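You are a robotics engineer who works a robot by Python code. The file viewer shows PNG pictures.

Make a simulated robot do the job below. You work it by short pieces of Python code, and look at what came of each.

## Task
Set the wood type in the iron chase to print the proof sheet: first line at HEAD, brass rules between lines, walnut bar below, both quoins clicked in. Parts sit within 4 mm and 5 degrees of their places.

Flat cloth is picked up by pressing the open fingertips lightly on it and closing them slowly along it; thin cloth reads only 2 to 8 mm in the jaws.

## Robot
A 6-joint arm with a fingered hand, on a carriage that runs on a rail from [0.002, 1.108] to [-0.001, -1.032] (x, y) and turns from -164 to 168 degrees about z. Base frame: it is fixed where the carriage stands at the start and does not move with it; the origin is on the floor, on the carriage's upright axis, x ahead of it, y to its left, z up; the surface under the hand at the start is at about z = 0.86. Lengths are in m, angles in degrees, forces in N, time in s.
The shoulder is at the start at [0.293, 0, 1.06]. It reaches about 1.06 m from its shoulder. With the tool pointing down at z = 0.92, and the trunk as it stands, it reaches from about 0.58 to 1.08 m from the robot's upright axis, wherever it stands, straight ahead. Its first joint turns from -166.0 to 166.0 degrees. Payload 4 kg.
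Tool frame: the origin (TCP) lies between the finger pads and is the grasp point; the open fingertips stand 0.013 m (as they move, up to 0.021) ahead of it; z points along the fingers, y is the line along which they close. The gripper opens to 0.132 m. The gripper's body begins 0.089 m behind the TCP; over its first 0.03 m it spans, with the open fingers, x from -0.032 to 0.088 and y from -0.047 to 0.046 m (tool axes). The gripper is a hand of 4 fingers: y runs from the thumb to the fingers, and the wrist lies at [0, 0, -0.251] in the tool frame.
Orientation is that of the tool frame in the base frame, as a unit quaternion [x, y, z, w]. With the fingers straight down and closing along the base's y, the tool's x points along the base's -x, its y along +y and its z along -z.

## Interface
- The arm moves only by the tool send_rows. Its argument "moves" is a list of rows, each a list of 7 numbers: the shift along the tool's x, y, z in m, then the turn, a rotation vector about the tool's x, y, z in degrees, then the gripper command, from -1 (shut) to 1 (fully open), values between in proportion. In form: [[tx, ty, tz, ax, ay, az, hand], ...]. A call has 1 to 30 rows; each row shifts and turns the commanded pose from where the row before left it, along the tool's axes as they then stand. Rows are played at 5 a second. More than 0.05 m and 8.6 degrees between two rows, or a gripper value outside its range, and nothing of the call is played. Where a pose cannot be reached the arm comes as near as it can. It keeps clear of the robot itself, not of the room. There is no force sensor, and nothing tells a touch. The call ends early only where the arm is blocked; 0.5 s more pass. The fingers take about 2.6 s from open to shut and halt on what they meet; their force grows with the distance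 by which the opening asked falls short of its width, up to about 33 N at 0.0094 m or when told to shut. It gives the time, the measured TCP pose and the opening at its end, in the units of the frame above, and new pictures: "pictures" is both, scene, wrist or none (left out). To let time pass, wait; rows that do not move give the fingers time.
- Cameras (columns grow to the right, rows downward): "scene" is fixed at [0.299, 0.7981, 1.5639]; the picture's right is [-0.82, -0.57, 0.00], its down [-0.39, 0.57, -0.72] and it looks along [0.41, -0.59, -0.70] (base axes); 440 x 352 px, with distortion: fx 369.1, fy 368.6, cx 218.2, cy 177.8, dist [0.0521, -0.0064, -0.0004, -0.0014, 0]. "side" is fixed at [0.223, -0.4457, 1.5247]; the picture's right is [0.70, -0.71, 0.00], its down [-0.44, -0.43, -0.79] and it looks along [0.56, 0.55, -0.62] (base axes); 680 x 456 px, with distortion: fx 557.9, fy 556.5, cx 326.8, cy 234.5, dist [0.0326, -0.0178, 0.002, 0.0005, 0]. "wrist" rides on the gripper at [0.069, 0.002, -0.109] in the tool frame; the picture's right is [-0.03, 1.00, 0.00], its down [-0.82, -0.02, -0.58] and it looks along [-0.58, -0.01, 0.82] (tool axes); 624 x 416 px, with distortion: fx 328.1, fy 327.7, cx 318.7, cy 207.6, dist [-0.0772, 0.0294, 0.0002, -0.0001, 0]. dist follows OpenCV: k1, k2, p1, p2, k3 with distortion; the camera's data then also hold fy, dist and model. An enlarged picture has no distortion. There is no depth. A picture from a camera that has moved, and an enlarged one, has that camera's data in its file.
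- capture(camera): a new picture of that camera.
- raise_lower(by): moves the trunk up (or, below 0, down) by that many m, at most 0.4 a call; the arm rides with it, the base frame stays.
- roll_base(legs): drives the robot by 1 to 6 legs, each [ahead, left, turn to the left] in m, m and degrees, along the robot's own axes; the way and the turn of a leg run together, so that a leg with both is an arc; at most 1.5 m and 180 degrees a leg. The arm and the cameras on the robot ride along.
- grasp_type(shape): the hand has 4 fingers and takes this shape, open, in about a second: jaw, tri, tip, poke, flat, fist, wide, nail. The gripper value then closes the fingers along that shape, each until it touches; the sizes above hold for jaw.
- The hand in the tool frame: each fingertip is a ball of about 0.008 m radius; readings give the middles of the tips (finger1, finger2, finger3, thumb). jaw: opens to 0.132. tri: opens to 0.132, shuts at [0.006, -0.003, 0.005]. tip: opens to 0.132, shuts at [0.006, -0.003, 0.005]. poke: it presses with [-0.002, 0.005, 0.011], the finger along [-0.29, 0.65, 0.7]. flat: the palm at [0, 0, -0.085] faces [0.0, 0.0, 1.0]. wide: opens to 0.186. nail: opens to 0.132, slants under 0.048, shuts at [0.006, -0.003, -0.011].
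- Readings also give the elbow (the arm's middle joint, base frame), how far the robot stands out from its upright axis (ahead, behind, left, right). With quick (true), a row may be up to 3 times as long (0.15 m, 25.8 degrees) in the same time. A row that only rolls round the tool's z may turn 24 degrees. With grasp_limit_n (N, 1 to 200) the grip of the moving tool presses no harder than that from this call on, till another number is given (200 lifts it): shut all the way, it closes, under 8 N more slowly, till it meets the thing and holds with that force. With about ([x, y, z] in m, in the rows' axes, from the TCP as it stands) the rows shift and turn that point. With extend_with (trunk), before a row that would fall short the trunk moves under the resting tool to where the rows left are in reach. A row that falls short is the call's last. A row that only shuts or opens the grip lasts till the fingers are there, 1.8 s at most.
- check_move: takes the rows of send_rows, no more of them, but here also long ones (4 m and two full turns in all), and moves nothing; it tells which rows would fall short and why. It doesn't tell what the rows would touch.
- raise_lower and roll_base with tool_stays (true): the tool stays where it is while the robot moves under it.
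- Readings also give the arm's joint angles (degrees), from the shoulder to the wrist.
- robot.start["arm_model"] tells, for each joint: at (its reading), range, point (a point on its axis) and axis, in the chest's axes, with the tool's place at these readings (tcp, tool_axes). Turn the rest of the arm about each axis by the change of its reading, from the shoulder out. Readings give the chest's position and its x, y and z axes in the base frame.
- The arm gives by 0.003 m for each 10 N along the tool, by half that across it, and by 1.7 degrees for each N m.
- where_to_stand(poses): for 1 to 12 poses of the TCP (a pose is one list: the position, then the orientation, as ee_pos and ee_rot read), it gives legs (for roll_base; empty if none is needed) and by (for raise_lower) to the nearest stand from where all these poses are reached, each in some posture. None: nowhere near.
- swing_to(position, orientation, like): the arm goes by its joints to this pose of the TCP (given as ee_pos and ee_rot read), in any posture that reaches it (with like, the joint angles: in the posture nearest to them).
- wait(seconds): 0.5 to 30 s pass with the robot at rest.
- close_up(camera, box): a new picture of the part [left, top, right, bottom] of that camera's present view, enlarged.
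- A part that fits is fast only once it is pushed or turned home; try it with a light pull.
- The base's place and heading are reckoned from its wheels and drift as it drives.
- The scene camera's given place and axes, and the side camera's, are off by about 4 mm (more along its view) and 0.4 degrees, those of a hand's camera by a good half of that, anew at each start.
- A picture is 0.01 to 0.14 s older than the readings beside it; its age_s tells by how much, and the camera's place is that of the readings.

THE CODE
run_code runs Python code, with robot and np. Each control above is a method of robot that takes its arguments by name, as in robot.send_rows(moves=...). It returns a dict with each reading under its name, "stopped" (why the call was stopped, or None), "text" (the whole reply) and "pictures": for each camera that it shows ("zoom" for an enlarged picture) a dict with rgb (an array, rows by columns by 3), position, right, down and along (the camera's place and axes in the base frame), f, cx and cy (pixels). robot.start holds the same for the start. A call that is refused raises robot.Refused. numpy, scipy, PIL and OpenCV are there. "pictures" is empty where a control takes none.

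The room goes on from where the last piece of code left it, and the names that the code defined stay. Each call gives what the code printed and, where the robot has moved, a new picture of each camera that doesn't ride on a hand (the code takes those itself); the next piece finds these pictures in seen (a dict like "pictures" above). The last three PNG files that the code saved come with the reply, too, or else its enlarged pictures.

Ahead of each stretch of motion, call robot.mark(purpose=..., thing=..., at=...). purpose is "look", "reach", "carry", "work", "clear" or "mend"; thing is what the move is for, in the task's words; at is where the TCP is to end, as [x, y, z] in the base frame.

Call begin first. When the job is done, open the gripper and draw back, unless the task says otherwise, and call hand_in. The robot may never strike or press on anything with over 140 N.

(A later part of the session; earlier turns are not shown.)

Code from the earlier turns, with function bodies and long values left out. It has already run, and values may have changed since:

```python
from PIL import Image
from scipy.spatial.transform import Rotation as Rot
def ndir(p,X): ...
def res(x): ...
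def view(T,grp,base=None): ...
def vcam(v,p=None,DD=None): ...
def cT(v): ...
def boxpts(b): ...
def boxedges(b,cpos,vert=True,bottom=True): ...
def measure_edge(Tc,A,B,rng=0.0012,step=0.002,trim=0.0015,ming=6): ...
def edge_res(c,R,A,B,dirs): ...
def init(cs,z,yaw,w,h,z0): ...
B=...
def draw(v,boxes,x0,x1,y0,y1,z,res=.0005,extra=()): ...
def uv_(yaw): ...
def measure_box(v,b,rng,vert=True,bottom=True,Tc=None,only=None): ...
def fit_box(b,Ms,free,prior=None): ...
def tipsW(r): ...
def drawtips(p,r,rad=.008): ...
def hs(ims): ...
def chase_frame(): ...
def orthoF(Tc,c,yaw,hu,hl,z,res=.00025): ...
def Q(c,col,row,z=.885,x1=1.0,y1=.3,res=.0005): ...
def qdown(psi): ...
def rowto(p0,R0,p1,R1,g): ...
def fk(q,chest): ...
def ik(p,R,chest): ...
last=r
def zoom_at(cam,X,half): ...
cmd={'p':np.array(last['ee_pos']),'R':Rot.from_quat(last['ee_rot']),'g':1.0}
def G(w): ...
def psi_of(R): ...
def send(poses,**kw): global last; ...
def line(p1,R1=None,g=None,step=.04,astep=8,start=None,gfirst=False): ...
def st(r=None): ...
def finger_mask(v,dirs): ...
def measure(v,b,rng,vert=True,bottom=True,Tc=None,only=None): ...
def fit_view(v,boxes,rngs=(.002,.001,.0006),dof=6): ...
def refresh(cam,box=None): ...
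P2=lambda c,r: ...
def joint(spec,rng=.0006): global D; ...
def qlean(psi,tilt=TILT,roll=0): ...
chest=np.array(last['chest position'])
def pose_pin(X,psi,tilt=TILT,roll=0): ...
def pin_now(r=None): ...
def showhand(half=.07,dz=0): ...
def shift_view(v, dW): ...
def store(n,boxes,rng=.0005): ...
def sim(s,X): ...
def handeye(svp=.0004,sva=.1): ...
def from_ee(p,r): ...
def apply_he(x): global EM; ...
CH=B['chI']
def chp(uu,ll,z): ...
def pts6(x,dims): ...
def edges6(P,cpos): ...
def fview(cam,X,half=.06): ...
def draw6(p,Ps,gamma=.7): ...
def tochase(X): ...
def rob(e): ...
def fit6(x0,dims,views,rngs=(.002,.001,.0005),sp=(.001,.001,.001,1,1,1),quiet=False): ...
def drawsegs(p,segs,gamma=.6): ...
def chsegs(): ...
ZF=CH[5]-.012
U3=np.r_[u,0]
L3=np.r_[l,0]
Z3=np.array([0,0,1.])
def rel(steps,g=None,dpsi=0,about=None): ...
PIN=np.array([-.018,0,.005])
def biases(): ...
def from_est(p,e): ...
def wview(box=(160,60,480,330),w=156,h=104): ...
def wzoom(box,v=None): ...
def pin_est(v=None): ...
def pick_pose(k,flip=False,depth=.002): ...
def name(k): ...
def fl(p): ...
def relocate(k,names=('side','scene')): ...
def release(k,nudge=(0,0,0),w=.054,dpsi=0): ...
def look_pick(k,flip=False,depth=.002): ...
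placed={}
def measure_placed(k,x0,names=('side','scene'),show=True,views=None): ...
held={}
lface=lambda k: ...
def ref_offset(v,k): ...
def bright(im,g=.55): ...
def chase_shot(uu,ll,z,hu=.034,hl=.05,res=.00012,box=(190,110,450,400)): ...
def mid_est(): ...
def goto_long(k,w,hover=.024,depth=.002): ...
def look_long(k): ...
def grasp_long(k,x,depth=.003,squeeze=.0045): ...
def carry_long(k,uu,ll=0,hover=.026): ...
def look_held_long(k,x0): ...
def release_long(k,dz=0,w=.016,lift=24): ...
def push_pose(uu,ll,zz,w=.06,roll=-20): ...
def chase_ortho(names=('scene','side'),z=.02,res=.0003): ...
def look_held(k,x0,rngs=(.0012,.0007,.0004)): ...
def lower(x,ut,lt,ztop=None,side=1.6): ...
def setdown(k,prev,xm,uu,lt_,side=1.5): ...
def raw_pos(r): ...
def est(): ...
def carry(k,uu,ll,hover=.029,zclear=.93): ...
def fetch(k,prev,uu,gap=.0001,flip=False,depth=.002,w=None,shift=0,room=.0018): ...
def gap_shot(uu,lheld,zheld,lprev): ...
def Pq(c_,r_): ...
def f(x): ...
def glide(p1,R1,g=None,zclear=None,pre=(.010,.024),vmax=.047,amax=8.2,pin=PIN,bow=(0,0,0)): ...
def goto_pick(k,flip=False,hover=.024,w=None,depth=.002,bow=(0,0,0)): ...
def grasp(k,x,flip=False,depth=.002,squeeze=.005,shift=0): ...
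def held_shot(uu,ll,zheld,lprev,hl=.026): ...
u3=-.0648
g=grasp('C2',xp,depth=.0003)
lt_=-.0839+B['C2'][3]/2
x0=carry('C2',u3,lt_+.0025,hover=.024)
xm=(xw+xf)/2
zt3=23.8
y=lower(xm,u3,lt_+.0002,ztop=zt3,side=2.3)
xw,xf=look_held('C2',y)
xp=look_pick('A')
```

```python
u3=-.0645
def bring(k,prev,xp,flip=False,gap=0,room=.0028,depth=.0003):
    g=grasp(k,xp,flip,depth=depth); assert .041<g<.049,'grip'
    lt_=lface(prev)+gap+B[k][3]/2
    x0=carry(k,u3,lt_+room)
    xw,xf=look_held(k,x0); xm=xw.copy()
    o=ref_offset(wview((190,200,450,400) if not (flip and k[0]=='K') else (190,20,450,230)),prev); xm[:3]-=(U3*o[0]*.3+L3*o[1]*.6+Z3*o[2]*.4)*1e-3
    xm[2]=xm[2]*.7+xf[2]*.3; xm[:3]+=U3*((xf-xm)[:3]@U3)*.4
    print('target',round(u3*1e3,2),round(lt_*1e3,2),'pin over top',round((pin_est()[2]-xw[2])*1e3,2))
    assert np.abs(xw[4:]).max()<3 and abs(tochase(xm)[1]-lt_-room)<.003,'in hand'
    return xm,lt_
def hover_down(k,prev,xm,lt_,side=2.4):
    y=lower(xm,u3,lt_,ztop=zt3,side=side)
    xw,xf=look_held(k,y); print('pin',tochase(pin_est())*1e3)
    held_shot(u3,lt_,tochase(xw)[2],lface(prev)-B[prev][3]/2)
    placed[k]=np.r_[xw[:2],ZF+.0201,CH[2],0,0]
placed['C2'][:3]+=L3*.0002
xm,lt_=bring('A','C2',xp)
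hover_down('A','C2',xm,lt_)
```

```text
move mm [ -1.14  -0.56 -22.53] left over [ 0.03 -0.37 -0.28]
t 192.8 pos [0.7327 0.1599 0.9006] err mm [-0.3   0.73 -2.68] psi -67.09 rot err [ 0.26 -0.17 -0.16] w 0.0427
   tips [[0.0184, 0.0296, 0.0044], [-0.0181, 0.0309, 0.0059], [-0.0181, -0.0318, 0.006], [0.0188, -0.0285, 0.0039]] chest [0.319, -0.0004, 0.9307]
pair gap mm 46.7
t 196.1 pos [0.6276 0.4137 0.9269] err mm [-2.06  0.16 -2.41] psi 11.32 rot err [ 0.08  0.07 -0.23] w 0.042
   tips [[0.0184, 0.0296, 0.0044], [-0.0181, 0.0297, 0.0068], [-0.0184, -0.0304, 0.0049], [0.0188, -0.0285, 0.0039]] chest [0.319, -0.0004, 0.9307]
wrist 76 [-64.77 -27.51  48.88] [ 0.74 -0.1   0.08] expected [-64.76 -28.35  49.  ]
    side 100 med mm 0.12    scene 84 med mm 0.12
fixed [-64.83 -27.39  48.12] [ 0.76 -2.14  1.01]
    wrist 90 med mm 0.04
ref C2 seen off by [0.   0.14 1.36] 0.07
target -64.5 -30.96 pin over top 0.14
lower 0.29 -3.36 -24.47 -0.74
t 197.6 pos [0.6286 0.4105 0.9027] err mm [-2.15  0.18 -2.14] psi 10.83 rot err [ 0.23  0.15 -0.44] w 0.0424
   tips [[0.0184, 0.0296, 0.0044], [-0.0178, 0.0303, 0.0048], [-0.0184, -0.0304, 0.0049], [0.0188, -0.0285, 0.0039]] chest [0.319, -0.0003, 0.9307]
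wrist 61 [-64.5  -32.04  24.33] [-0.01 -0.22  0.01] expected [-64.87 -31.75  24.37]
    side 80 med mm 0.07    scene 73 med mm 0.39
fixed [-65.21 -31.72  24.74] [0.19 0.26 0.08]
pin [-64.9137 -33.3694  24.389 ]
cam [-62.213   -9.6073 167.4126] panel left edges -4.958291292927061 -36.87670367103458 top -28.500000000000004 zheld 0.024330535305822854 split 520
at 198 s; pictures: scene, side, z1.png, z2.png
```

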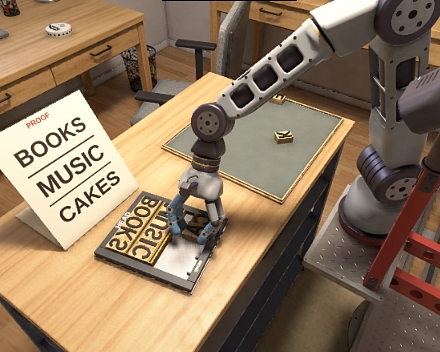

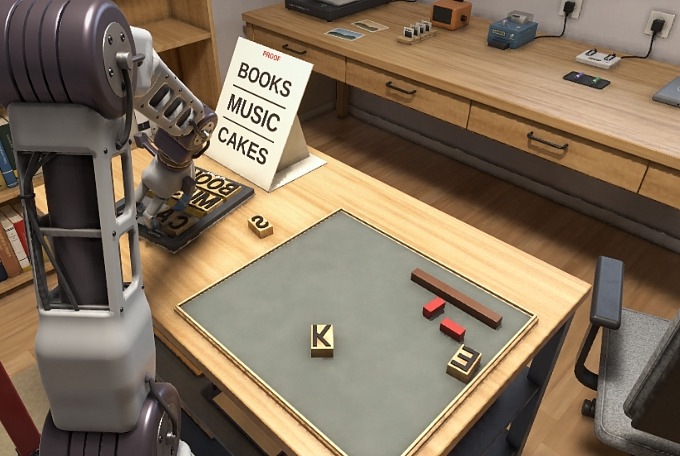

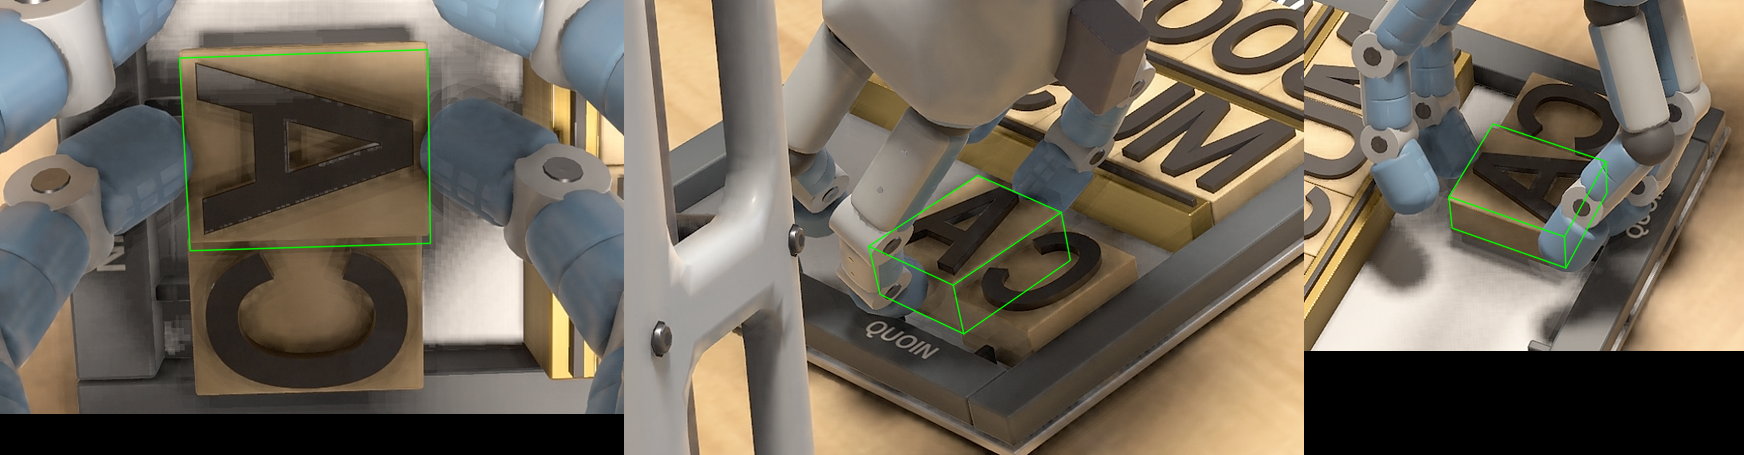

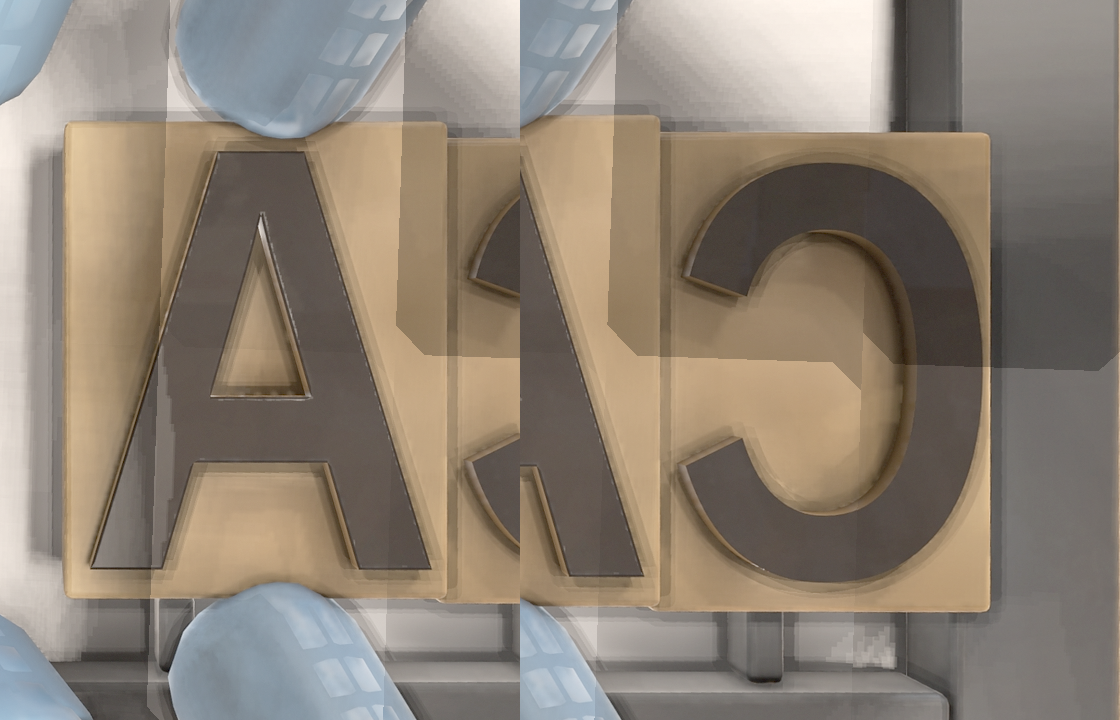

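```python
LEAN=[28]
def qlean(psi,tilt=None,roll=0):
    tilt=LEAN[0] if tilt is None else tilt
    return qdown(psi)*Rot.from_euler('y',tilt,degrees=True)*Rot.from_euler('x',roll,degrees=True)
def pose_pin(X,psi,tilt=None,roll=0):
    R=qlean(psi,tilt,roll); return np.array(X,float)-R.apply(PIN),R
for tl in (12,16,20):
    p,R=pose_pin(np.r_[B['K2'][:2],B['K2'][5]],B['K2'][2],tl); print(tl,np.round(ik(p,R,chest)[0]))
placed['A']=np.r_[chp(-.0645,-.0309,ZF+.0201),CH[2],0,0]
release('A')
LEAN[0]=16
X,psi=pick_pose('K2',False,0); p,R=pose_pin(X+[0,0,.024],psi)
P_=glide(p,R,zclear=.925,pre=()); rows=[];pp,RR=cmd['p'],cmd['R']
for a,b_,g in P_: rows.append([float(v) for v in rowto(pp,RR,a,b_,g)]); pp,RR=a,b_
txt=robot.check_move(moves=rows)['text']; print(txt)
assert 'every row' in txt
goto_pick('K2',depth=0); xp=look_pick('K2')
old_=placed['A'].copy(); measure_placed('A',placed['A'],('scene',))
```

```text
12 [  2. -10.   0. 140. -12.  41. 141.]
16 [ -0. -11.  -0. 142. -18.  39. 148.]
20 [ -3. -12.  -0. 144. -25.  37. 156.]
every row is in reach
fingertips at the last pose, as now bent (base frame): [[0.623, -0.085, 0.919], [0.599, -0.06, 0.909], [0.647, -0.012, 0.909], [0.672, -0.035, 0.919]]
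t 203.7 pos [ 0.6346 -0.048   0.9213] err mm [-1.62 -1.17 -2.55] psi -134.48 rot err [ 0.16 -0.55 -0.24] w 0.0532
   tips [[0.0181, 0.0353, 0.0053], [-0.0188, 0.0336, 0.0049], [-0.0185, -0.0341, 0.0051], [0.0178, -0.0351, 0.0054]] chest [0.3189, -0.0004, 0.9307]
    wrist 147 med mm 0.04
seen minus model mm [-0.78 -0.57 -0.03] yaw -0.06
    scene 184 med mm 0.08
A placed u,l,z [-64.39 -30.9   19.51] yaw 0.13 left face -11.79
at 204 s; pictures: scene, side, z1.png, z2.png
```

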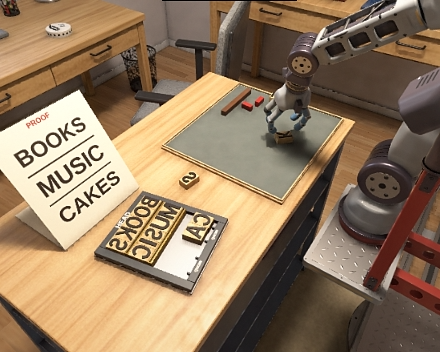

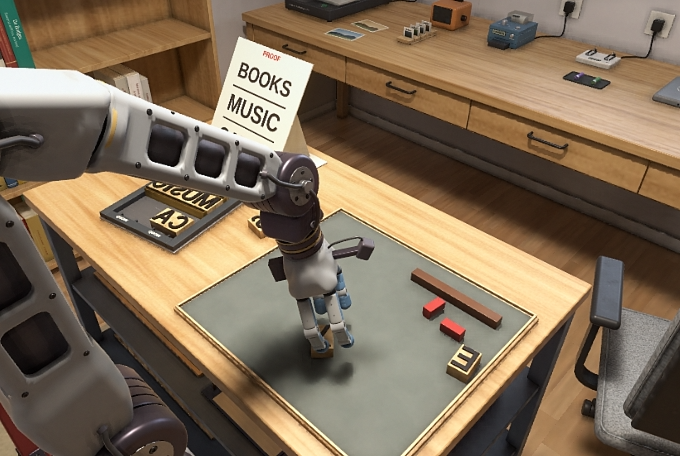

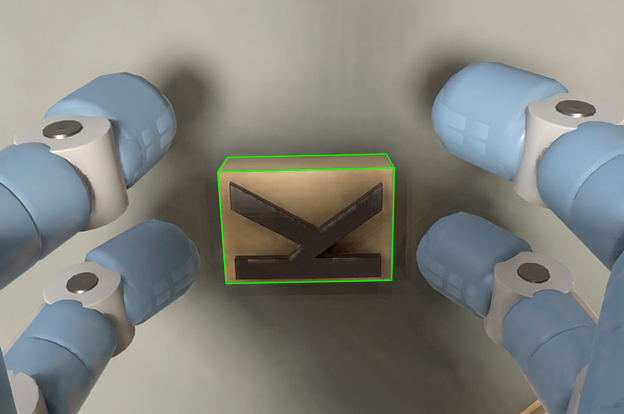

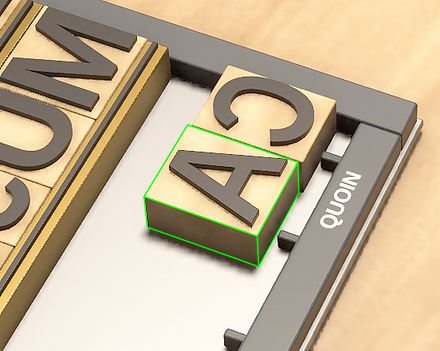

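```python
xm,lt_=bring('K2','A',xp,gap=-.0001)
hover_down('K2','A',xm,lt_)
```

```text
move mm [ -0.9    0.88 -24.54] left over [-0.55 -0.58 -0.34]
t 205.8 pos [ 0.6352 -0.0468  0.8982] err mm [-0.11 -0.83 -1.11] psi -134.84 rot err [ 0.11 -0.3   0.05] w 0.0426
   tips [[0.0185, 0.0293, 0.0053], [-0.0182, 0.0306, 0.0062], [-0.0182, -0.0306, 0.006], [0.0182, -0.0289, 0.0054]] chest [0.319, -0.0004, 0.9307]
pair gap mm 45.2
t 210.7 pos [0.619  0.4499 0.925 ] err mm [-2.51 -0.84 -0.58] psi 11.27 rot err [ 0.37  0.05 -0.09] w 0.0431
   tips [[0.0185, 0.0293, 0.0053], [-0.0179, 0.0302, 0.0048], [-0.0177, -0.03, 0.0053], [0.0182, -0.0289, 0.0054]] chest [0.319, -0.0004, 0.9307]
wrist 54 [-64.57   7.47  49.56] [-0.06 -0.78 -0.12] expected [-65.24   7.29  49.54]
    side 105 med mm 0.11    scene 84 med mm 0.15
fixed [-65.21   8.12  50.45] [-0.01 -1.41  0.11]
    wrist 105 med mm 0.02
ref A seen off by [-0.66  0.35  0.89] -0.07
target -64.5 4.53 pin over top -0.2
lower 0.2 -2.73 -25.78 0.06
t 212.0 pos [0.6205 0.4468 0.8998] err mm [-1.73 -1.3  -0.01] psi 11.19 rot err [0.41 0.13 0.07] w 0.0428
   tips [[0.0185, 0.0293, 0.0053], [-0.0179, 0.0302, 0.0048], [-0.0177, -0.03, 0.0053], [0.0182, -0.0289, 0.0054]] chest [0.319, -0.0004, 0.9307]
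wrist 48 [-65.46   4.95  24.27] [ 0.29 -0.84  0.26] expected [-65.3    4.32  24.32]
    side 96 med mm 0.12    scene 84 med mm 0.29
fixed [-65.29   5.61  24.41] [ 0.19 -0.66  0.79]
pin [-66.0289   2.3513  24.1449]
cam [-62.9387  55.3571 159.0833] panel left edges 30.52560389073579 -0.900236500064787 top -28.500000000000004 zheld 0.024265125848132563 split 520
at 212 s; pictures: scene, side, z1.png, z2.png
```

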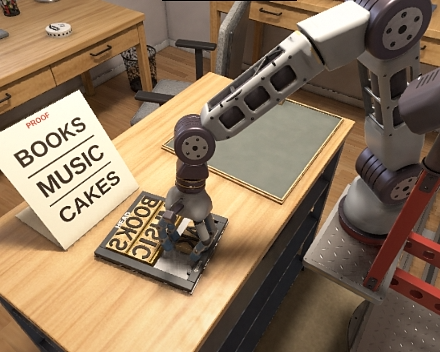

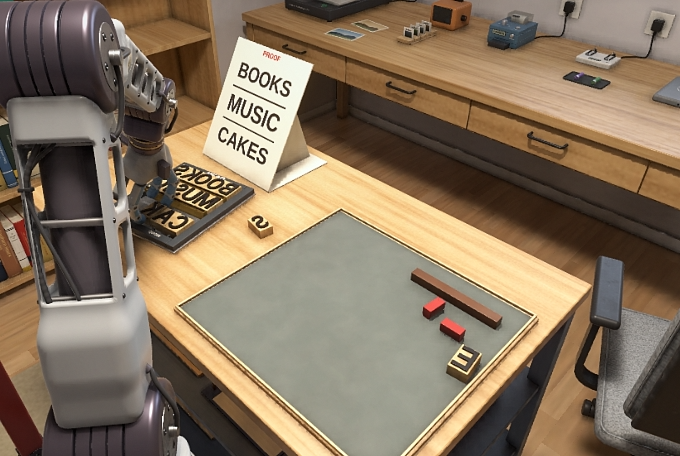

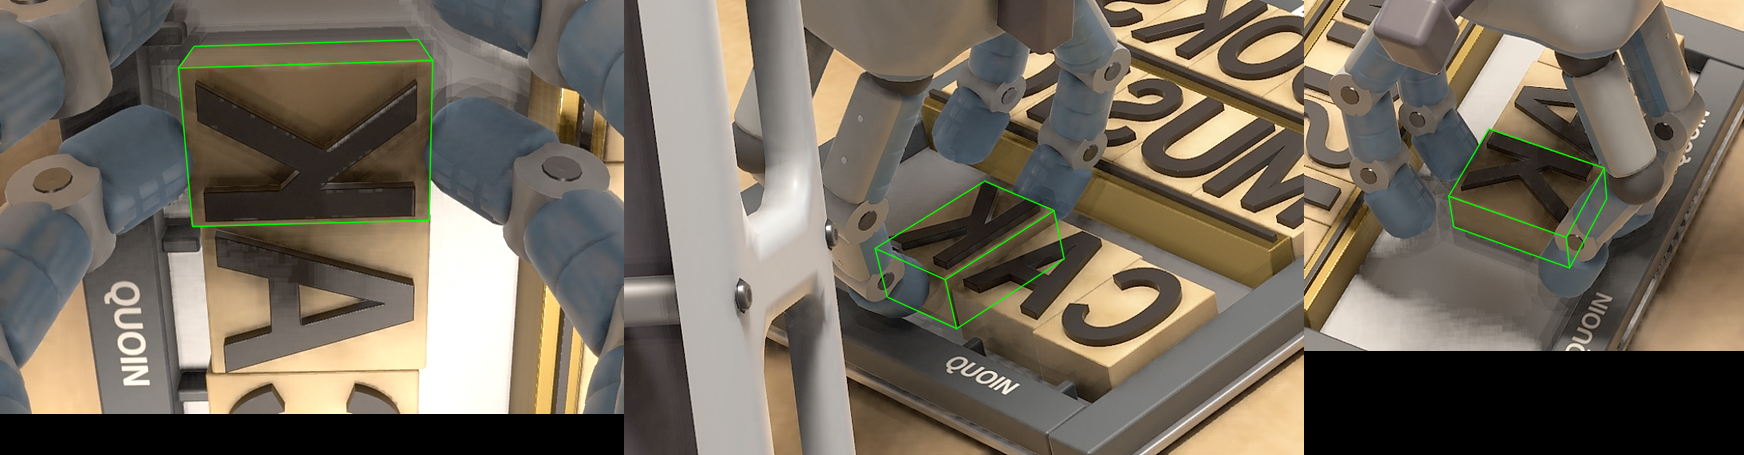

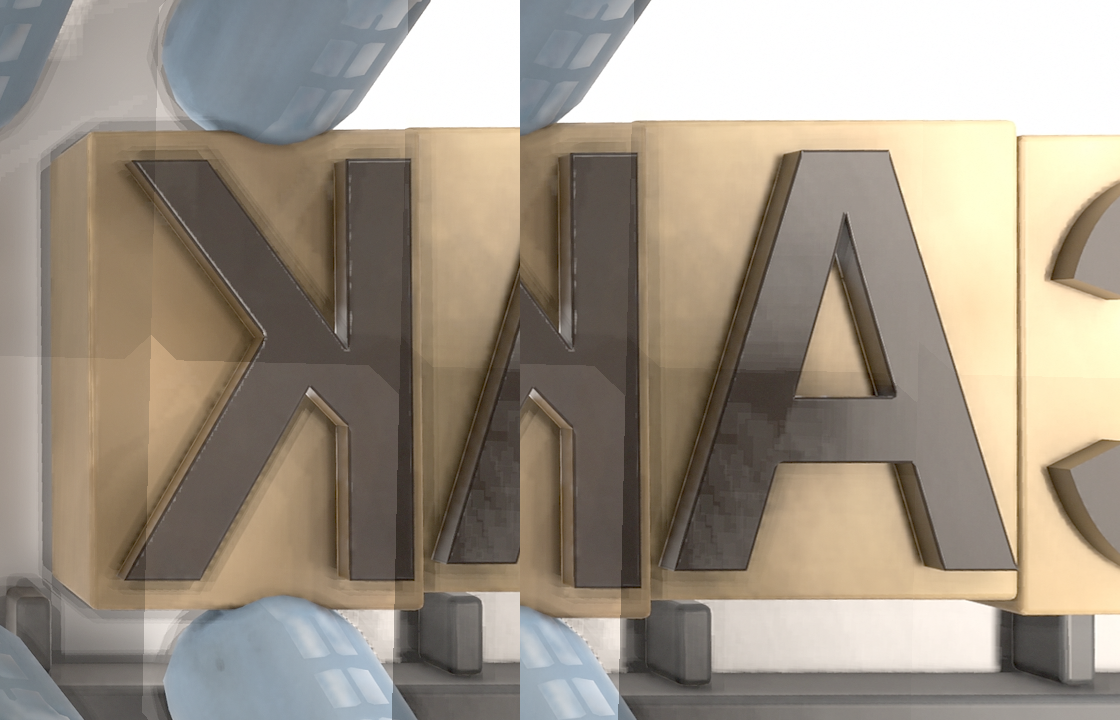

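```python
placed['K2']=np.r_[chp(-.0648,.0047,ZF+.0201),CH[2],0,0]
release('K2',(.5,-.5,0))
LEAN[0]=28
goto_pick('E',depth=0); xp=look_pick('E')
Image.open('z1.png').save('z3.png')
assert np.linalg.norm(xp[:2]-B['E'][:2])<.002 and abs(xp[3]-B['E'][2])<1.5
old_=placed['K2'].copy(); x=measure_placed('K2',placed['K2'],('scene',))
assert np.linalg.norm(x[:2]-old_[:2])<.0015
placed['K2'][:3]+=L3*.0002
```

```text
t 217.9 pos [ 0.7386 -0.203   0.9241] err mm [-1.29 -1.4  -1.93] psi 7.0 rot err [ 0.19  0.48 -0.11] w 0.0539
   tips [[0.0177, 0.0359, 0.0047], [-0.0181, 0.0348, 0.0053], [-0.0181, -0.0343, 0.0043], [0.0186, -0.0353, 0.0054]] chest [0.3189, -0.0003, 0.9307]
    wrist 94 med mm 0.02
seen minus model mm [-0.46  0.34 -0.04] yaw -0.04
    scene 176 med mm 0.09
K2 placed u,l,z [-65.27   5.42  19.64] yaw 0.25 left face 21.83
at 218 s; pictures: scene, side, z1.png, z3.png, z2.png
```

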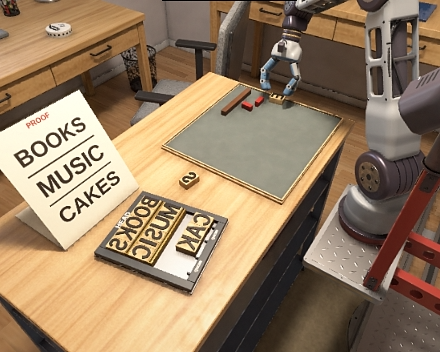

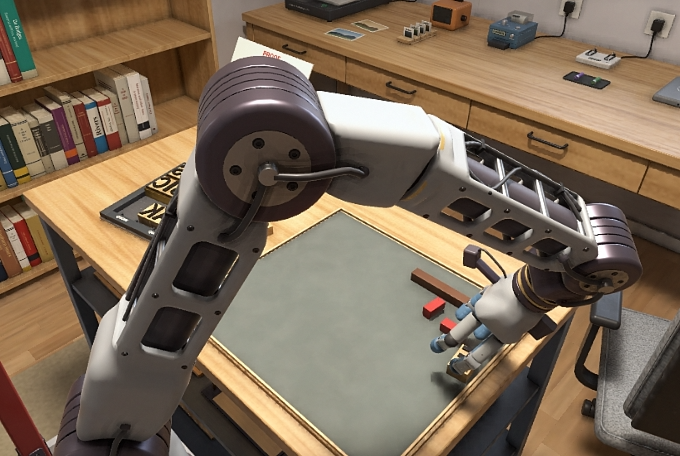

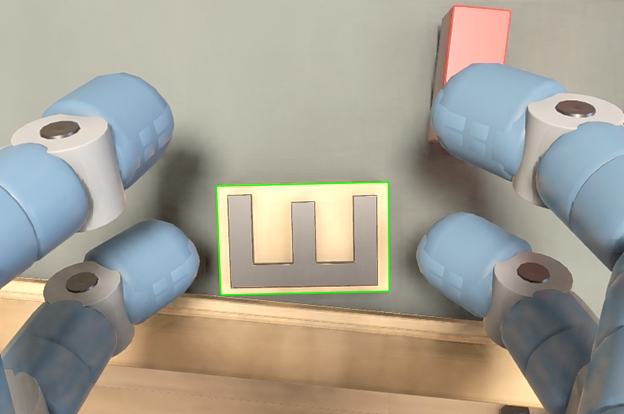

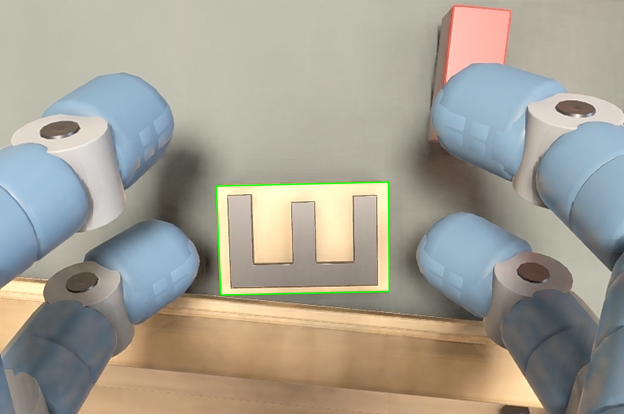

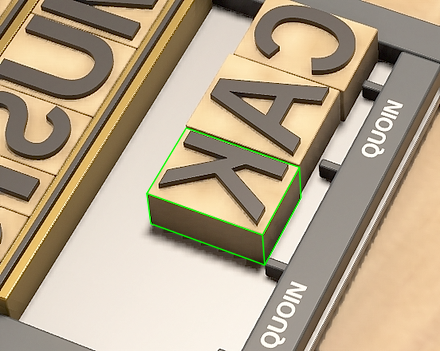

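```python
placed['K2'][:3]-=L3*.0002
xm,lt_=bring('E','K2',xp,gap=-.0004,room=.003)
hover_down('E','K2',xm,lt_,side=2.9)
```

```text
move mm [ -1.17   0.7  -24.13] left over [ 0.04 -0.86  0.7 ]
t 220.3 pos [ 0.7383 -0.2003  0.8991] err mm [-0.42  0.61 -2.8 ] psi 6.94 rot err [ 0.25  0.39 -0.02] w 0.0421
   tips [[0.0176, 0.0283, 0.0052], [-0.0182, 0.0305, 0.0061], [-0.0181, -0.0309, 0.0062], [0.0184, -0.0288, 0.005]] chest [0.319, -0.0004, 0.9307]
pair gap mm 45.4
t 224.6 pos [0.6145 0.4819 0.9277] err mm [-1.99  0.54  0.39] psi 11.1 rot err [ 0.09 -0.12  0.16] w 0.0421
   tips [[0.0176, 0.0283, 0.0052], [-0.0176, 0.0299, 0.0047], [-0.0182, -0.0296, 0.004], [0.0184, -0.0288, 0.005]] chest [0.319, -0.0004, 0.9307]
wrist 80 [-64.81  40.46  50.44] [ 0.14 -0.36  0.02] expected [-64.25  40.8   50.27]
    side 105 med mm 0.15    scene 80 med mm 0.14
fixed [-63.24  40.57  49.99] [-0.03 -0.99  0.29]
    wrist 87 med mm 0.08
ref K2 seen off by [-0.25  0.72  0.11] 0.19
target -64.5 36.83 pin over top -1.43
lower -0.37 -3.19 -26.48 -0.14
t 225.9 pos [0.6161 0.4778 0.8991] err mm [-0.68 -0.36 -1.73] psi 11.08 rot err [ 0.07 -0.05  0.02] w 0.042
   tips [[0.0176, 0.0283, 0.0052], [-0.0176, 0.0299, 0.0047], [-0.0181, -0.0297, 0.0054], [0.0184, -0.0288, 0.005]] chest [0.319, -0.0004, 0.9307]
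wrist 73 [-63.34  36.72  22.61] [-0.39 -0.35 -0.  ] expected [-64.09  36.87  22.54]
    side 85 med mm 0.19    scene 81 med mm 0.19
fixed [-63.5   37.5   22.44] [-0.29  0.04 -0.62]
pin [-64.1152  35.5669  21.2841]
cam [-61.4441  59.6578 164.2537] panel left edges 62.83397453752988 35.4154291953214 top -28.500000000000004 zheld 0.022609492737263537 split 520
at 226 s; pictures: scene, side, z1.png, z2.png
```

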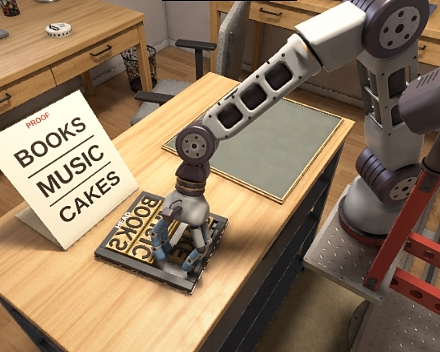

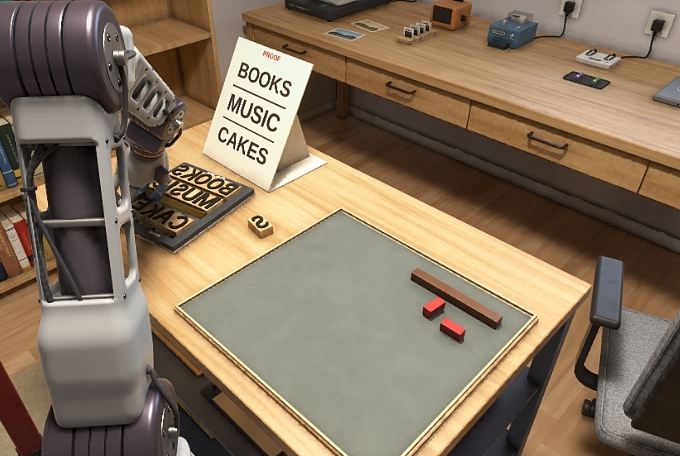

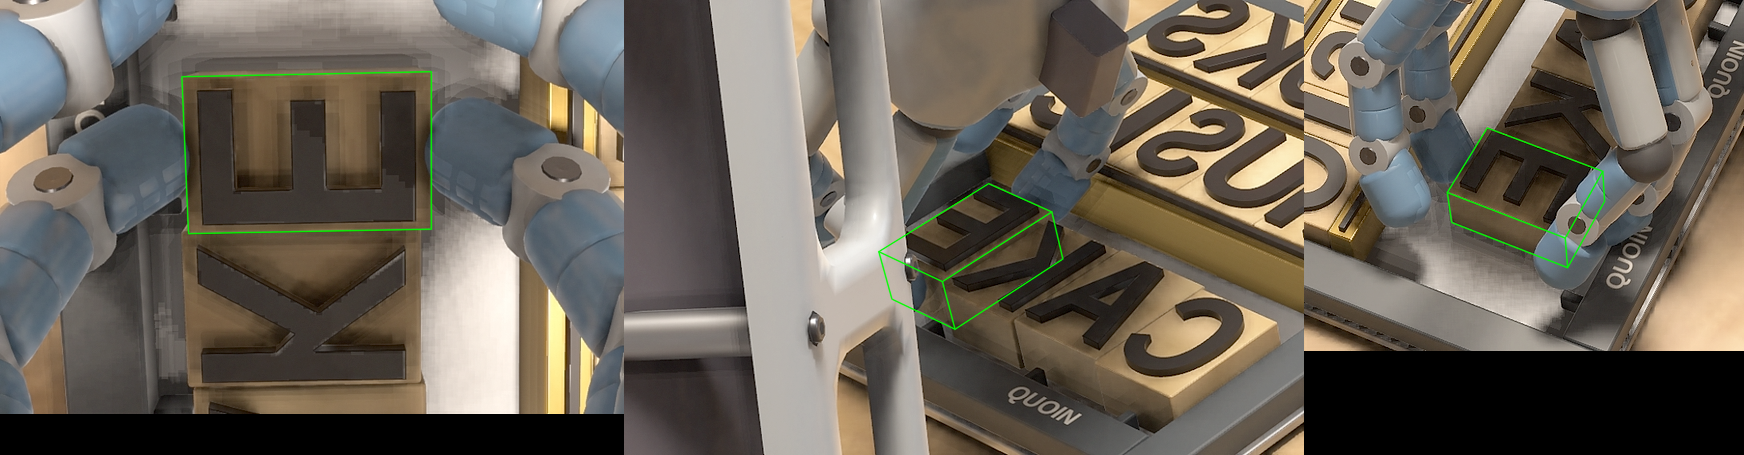

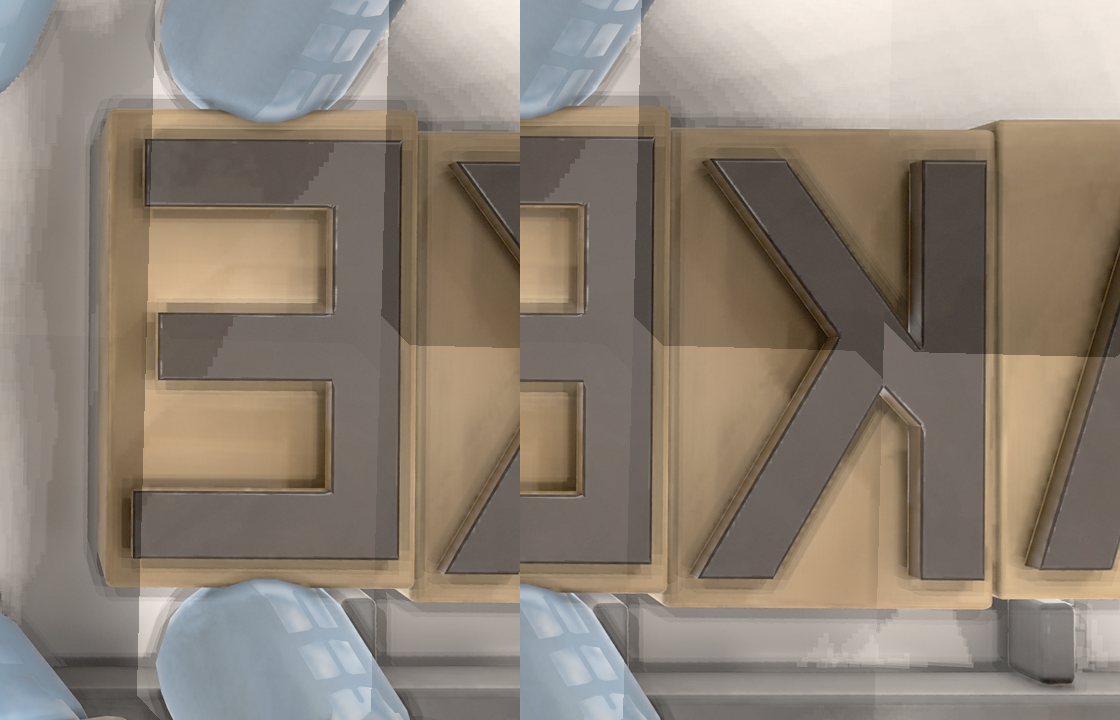

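```python
placed['E']=np.r_[chp(-.0634,.0367,ZF+.0201),CH[2],0,0]
release('E')
goto_pick('S3',depth=0); xp=look_pick('S3')
Image.open('z1.png').save('z3.png')
assert np.linalg.norm(xp[:2]-B['S3'][:2])<.002 and abs(xp[3]-B['S3'][2])<1.5
old_=placed['E'].copy(); x=measure_placed('E',placed['E'],('scene',),show=False)
assert np.linalg.norm(x[:2]-old_[:2])<.0015
B['S3'][3]=.0294
xm,lt_=bring('S3','E',xp,gap=.001,room=.002)
gap_shot(u3,.066,tochase(xm)[2],.03)
```

```text
t 230.3 pos [0.7421 0.2639 0.9156] err mm [-1.11 -0.53 -0.87] psi 80.15 rot err [-0.2   0.47  0.04] w 0.0534
   tips [[0.0182, 0.0354, 0.0048], [-0.0186, 0.0334, 0.0047], [-0.0185, -0.0347, 0.0058], [0.018, -0.034, 0.005]] chest [0.319, -0.0004, 0.9307]
    wrist 92 med mm 0.04
seen minus model mm [-1.14 -0.39  0.49] yaw 0.07
    scene 170 med mm 0.07
E placed u,l,z [-63.79  37.38  19.63] yaw 0.35 left face 52.78
move mm [ -1.34  -0.78 -24.29] left over [0.28 0.66 0.89]
t 232.5 pos [0.74   0.2628 0.89  ] err mm [-1.86 -0.82 -2.9 ] psi 80.62 rot err [-0.06  0.22 -0.26] w 0.044
   tips [[0.0186, 0.0286, 0.0054], [-0.018, 0.0307, 0.0047], [-0.0182, -0.0309, 0.0059], [0.017, -0.0286, 0.0051]] chest [0.319, -0.0004, 0.9307]
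pair gap mm 45.6
t 235.5 pos [0.6105 0.5099 0.9255] err mm [ 0.72 -0.93 -2.12] psi 11.16 rot err [-0.01  0.01  0.14] w 0.0437
   tips [[0.0186, 0.0286, 0.0054], [-0.0184, 0.0299, 0.0051], [-0.018, -0.0304, 0.0041], [0.017, -0.0286, 0.0051]] chest [0.319, -0.0004, 0.9307]
wrist 84 [-63.81  69.96  48.92] [-0.09  0.15  0.02] expected [-63.68  70.04  48.99]
    side 87 med mm 0.19    scene 78 med mm 0.09
fixed [-63.74  69.75  49.32] [-0.26 -0.3   0.35]
    wrist 88 med mm 0.06
ref E seen off by [-0.24 -0.12  0.29] -0.01
target -64.5 68.48 pin over top -0.95
cam [-61.737   92.3204 190.9739] panel left edges 91.0 105 60.0 zheld 0.04895661891619951
at 236 s; pictures: scene, side, z3.png, z1.png, z2.png
```

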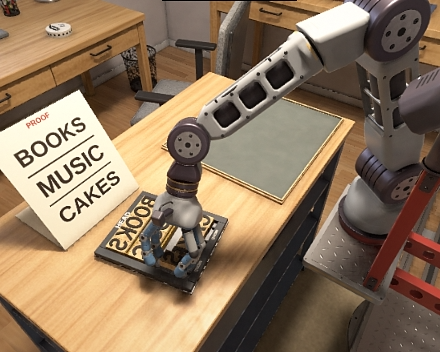

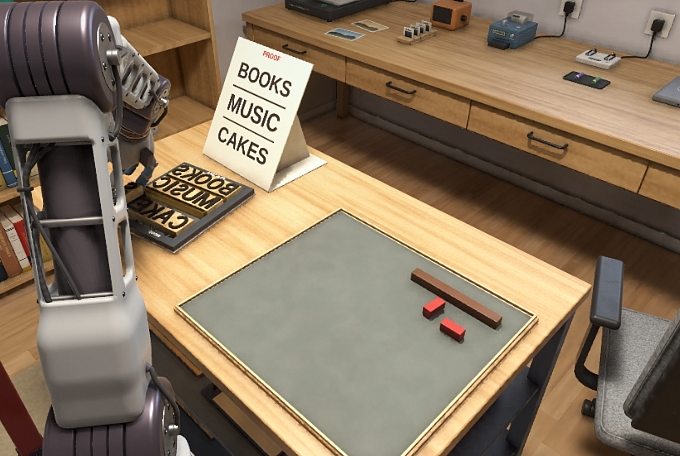

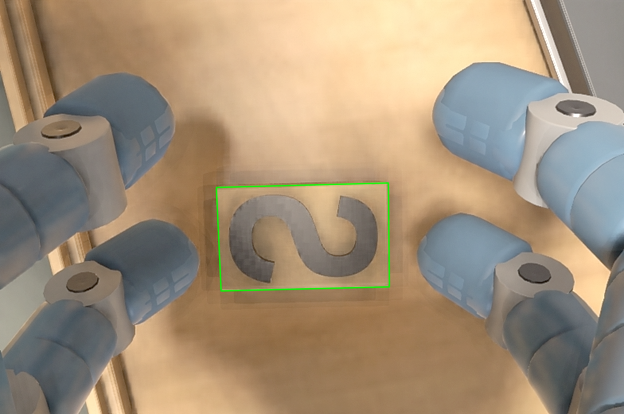

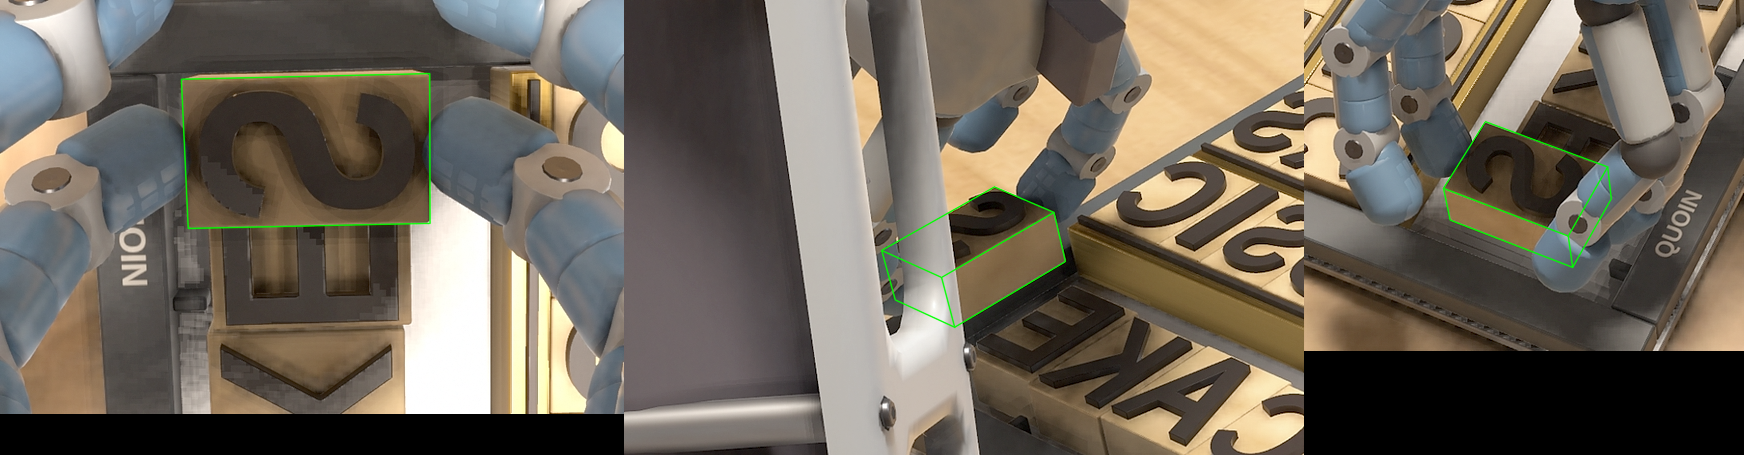

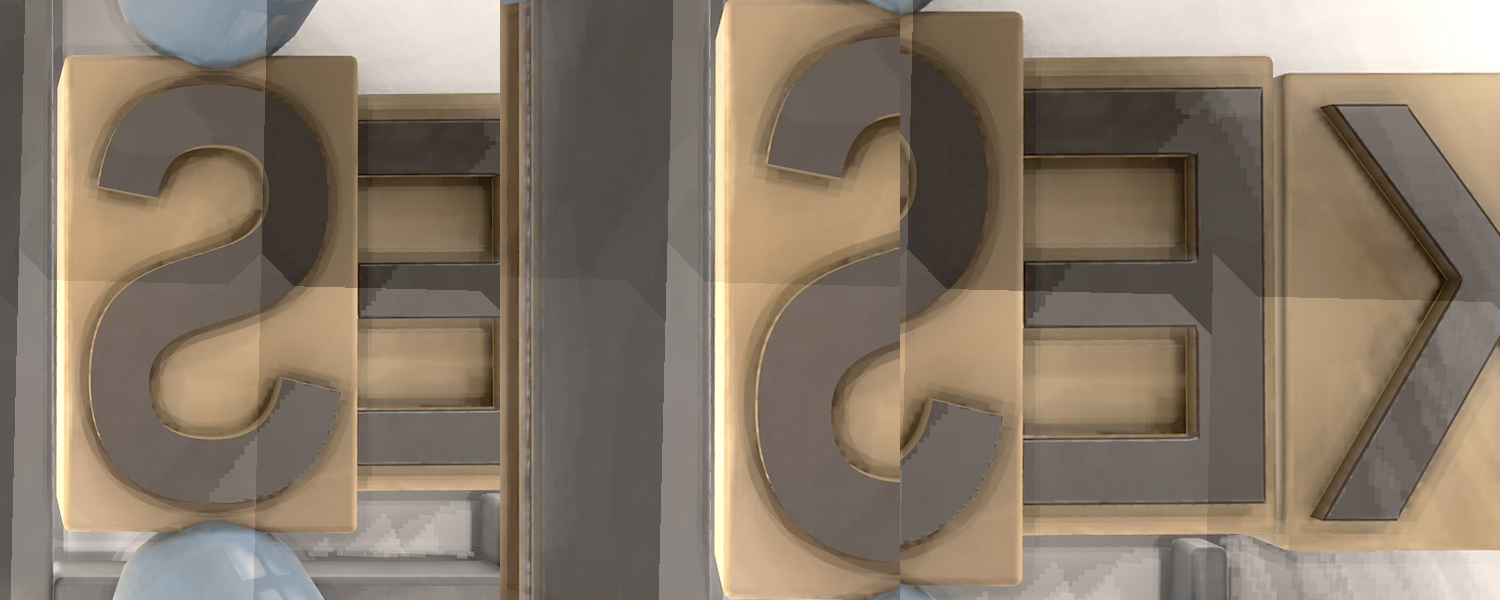

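```python
send(rel([(-.3,.7,-3),(-.3,.7,-8),(-.3,.5,-12.8)])); st()
xw,xf=look_held('S3',np.r_[0,0,0,CH[2],0,0])
gap_shot(u3,.066,tochase(xw)[2],.03)
```

```text
t 236.5 pos [0.6096 0.5103 0.9148] err mm [ 0.21 -0.96 -0.02] psi 11.28 rot err [0.16 0.2  0.09] w 0.0434
   tips [[0.0186, 0.0286, 0.0054], [-0.0184, 0.0299, 0.0051], [-0.018, -0.0304, 0.0041], [0.017, -0.0286, 0.0051]] chest [0.319, -0.0004, 0.9306]
wrist 82 [-64.    70.39  36.9 ] [-0.03  0.18  0.02] expected [-63.98  70.54  36.95]
    side 83 med mm 0.29    scene 78 med mm 0.08
fixed [-64.39  70.57  36.75] [-0.08 -0.06  0.26]
cam [-61.9775  92.5932 178.9765] panel left edges 91.0 105 60.0 zheld 0.036896929384036214
at 237 s; pictures: scene, side, z1.png, z2.png
```

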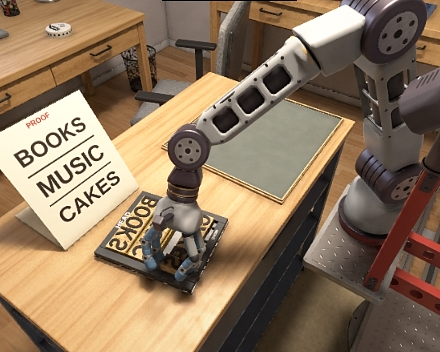

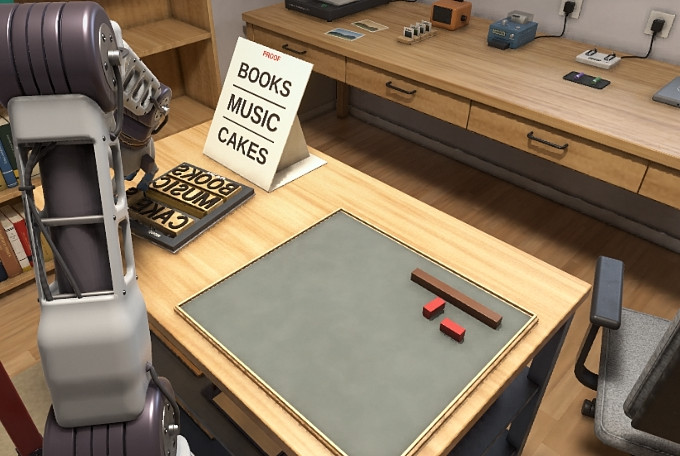

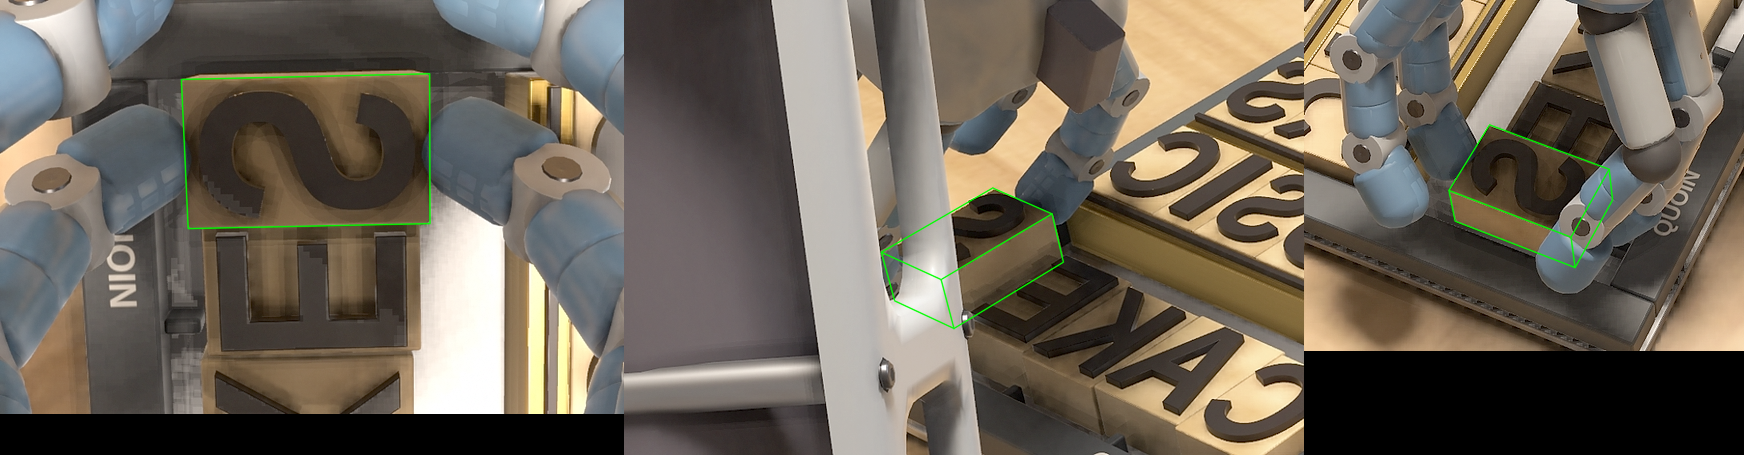

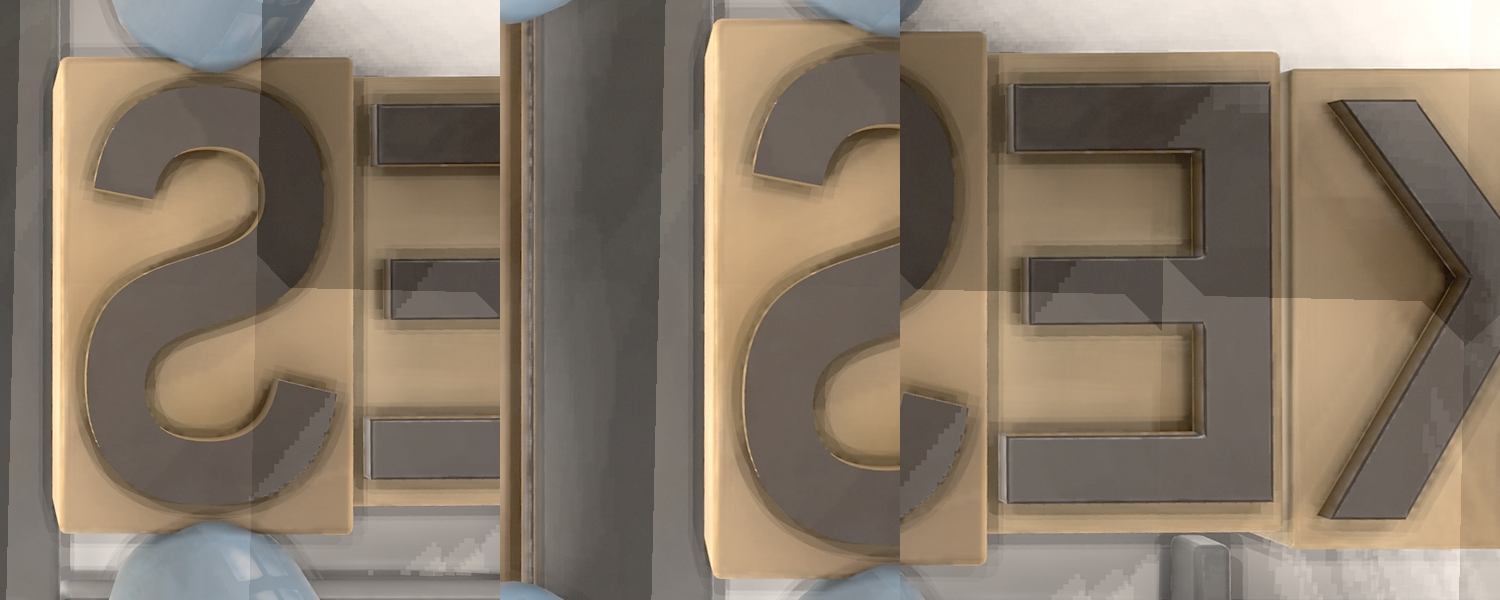

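```python
send(rel([(0,-2,0),(0,-2.8,-1),(0,-2.8,-4),(0,-2.7,-8),(0,-2.5,-12.3)])); st()
xw,xf=look_held('S3',np.r_[0,0,0,CH[2],0,0]); print(tochase(pin_est())*1e3)
Image.fromarray(chase_shot(u3,.055,.0235,hu=.04)).save('z2.png')
```

```text
t 238.0 pos [0.6086 0.5088 0.9021] err mm [-1.28 -0.01 -0.42] psi 11.24 rot err [-0.    0.18  0.05] w 0.0434
   tips [[0.0186, 0.0286, 0.0054], [-0.0184, 0.0299, 0.0051], [-0.018, -0.0304, 0.0041], [0.017, -0.0286, 0.0051]] chest [0.319, -0.0004, 0.9307]
wrist 80 [-64.72  68.45  24.68] [-0.06 -0.41 -0.01] expected [-64.59  68.33  24.41]
    side 63 med mm 0.24    scene 65 med mm 0.07
fixed [-65.53  68.31  24.8 ] [ 0.33  1.14 -0.71]
[-65.1457  66.7584  23.3842]
at 238 s; pictures: scene, side, z1.png, z2.png
```

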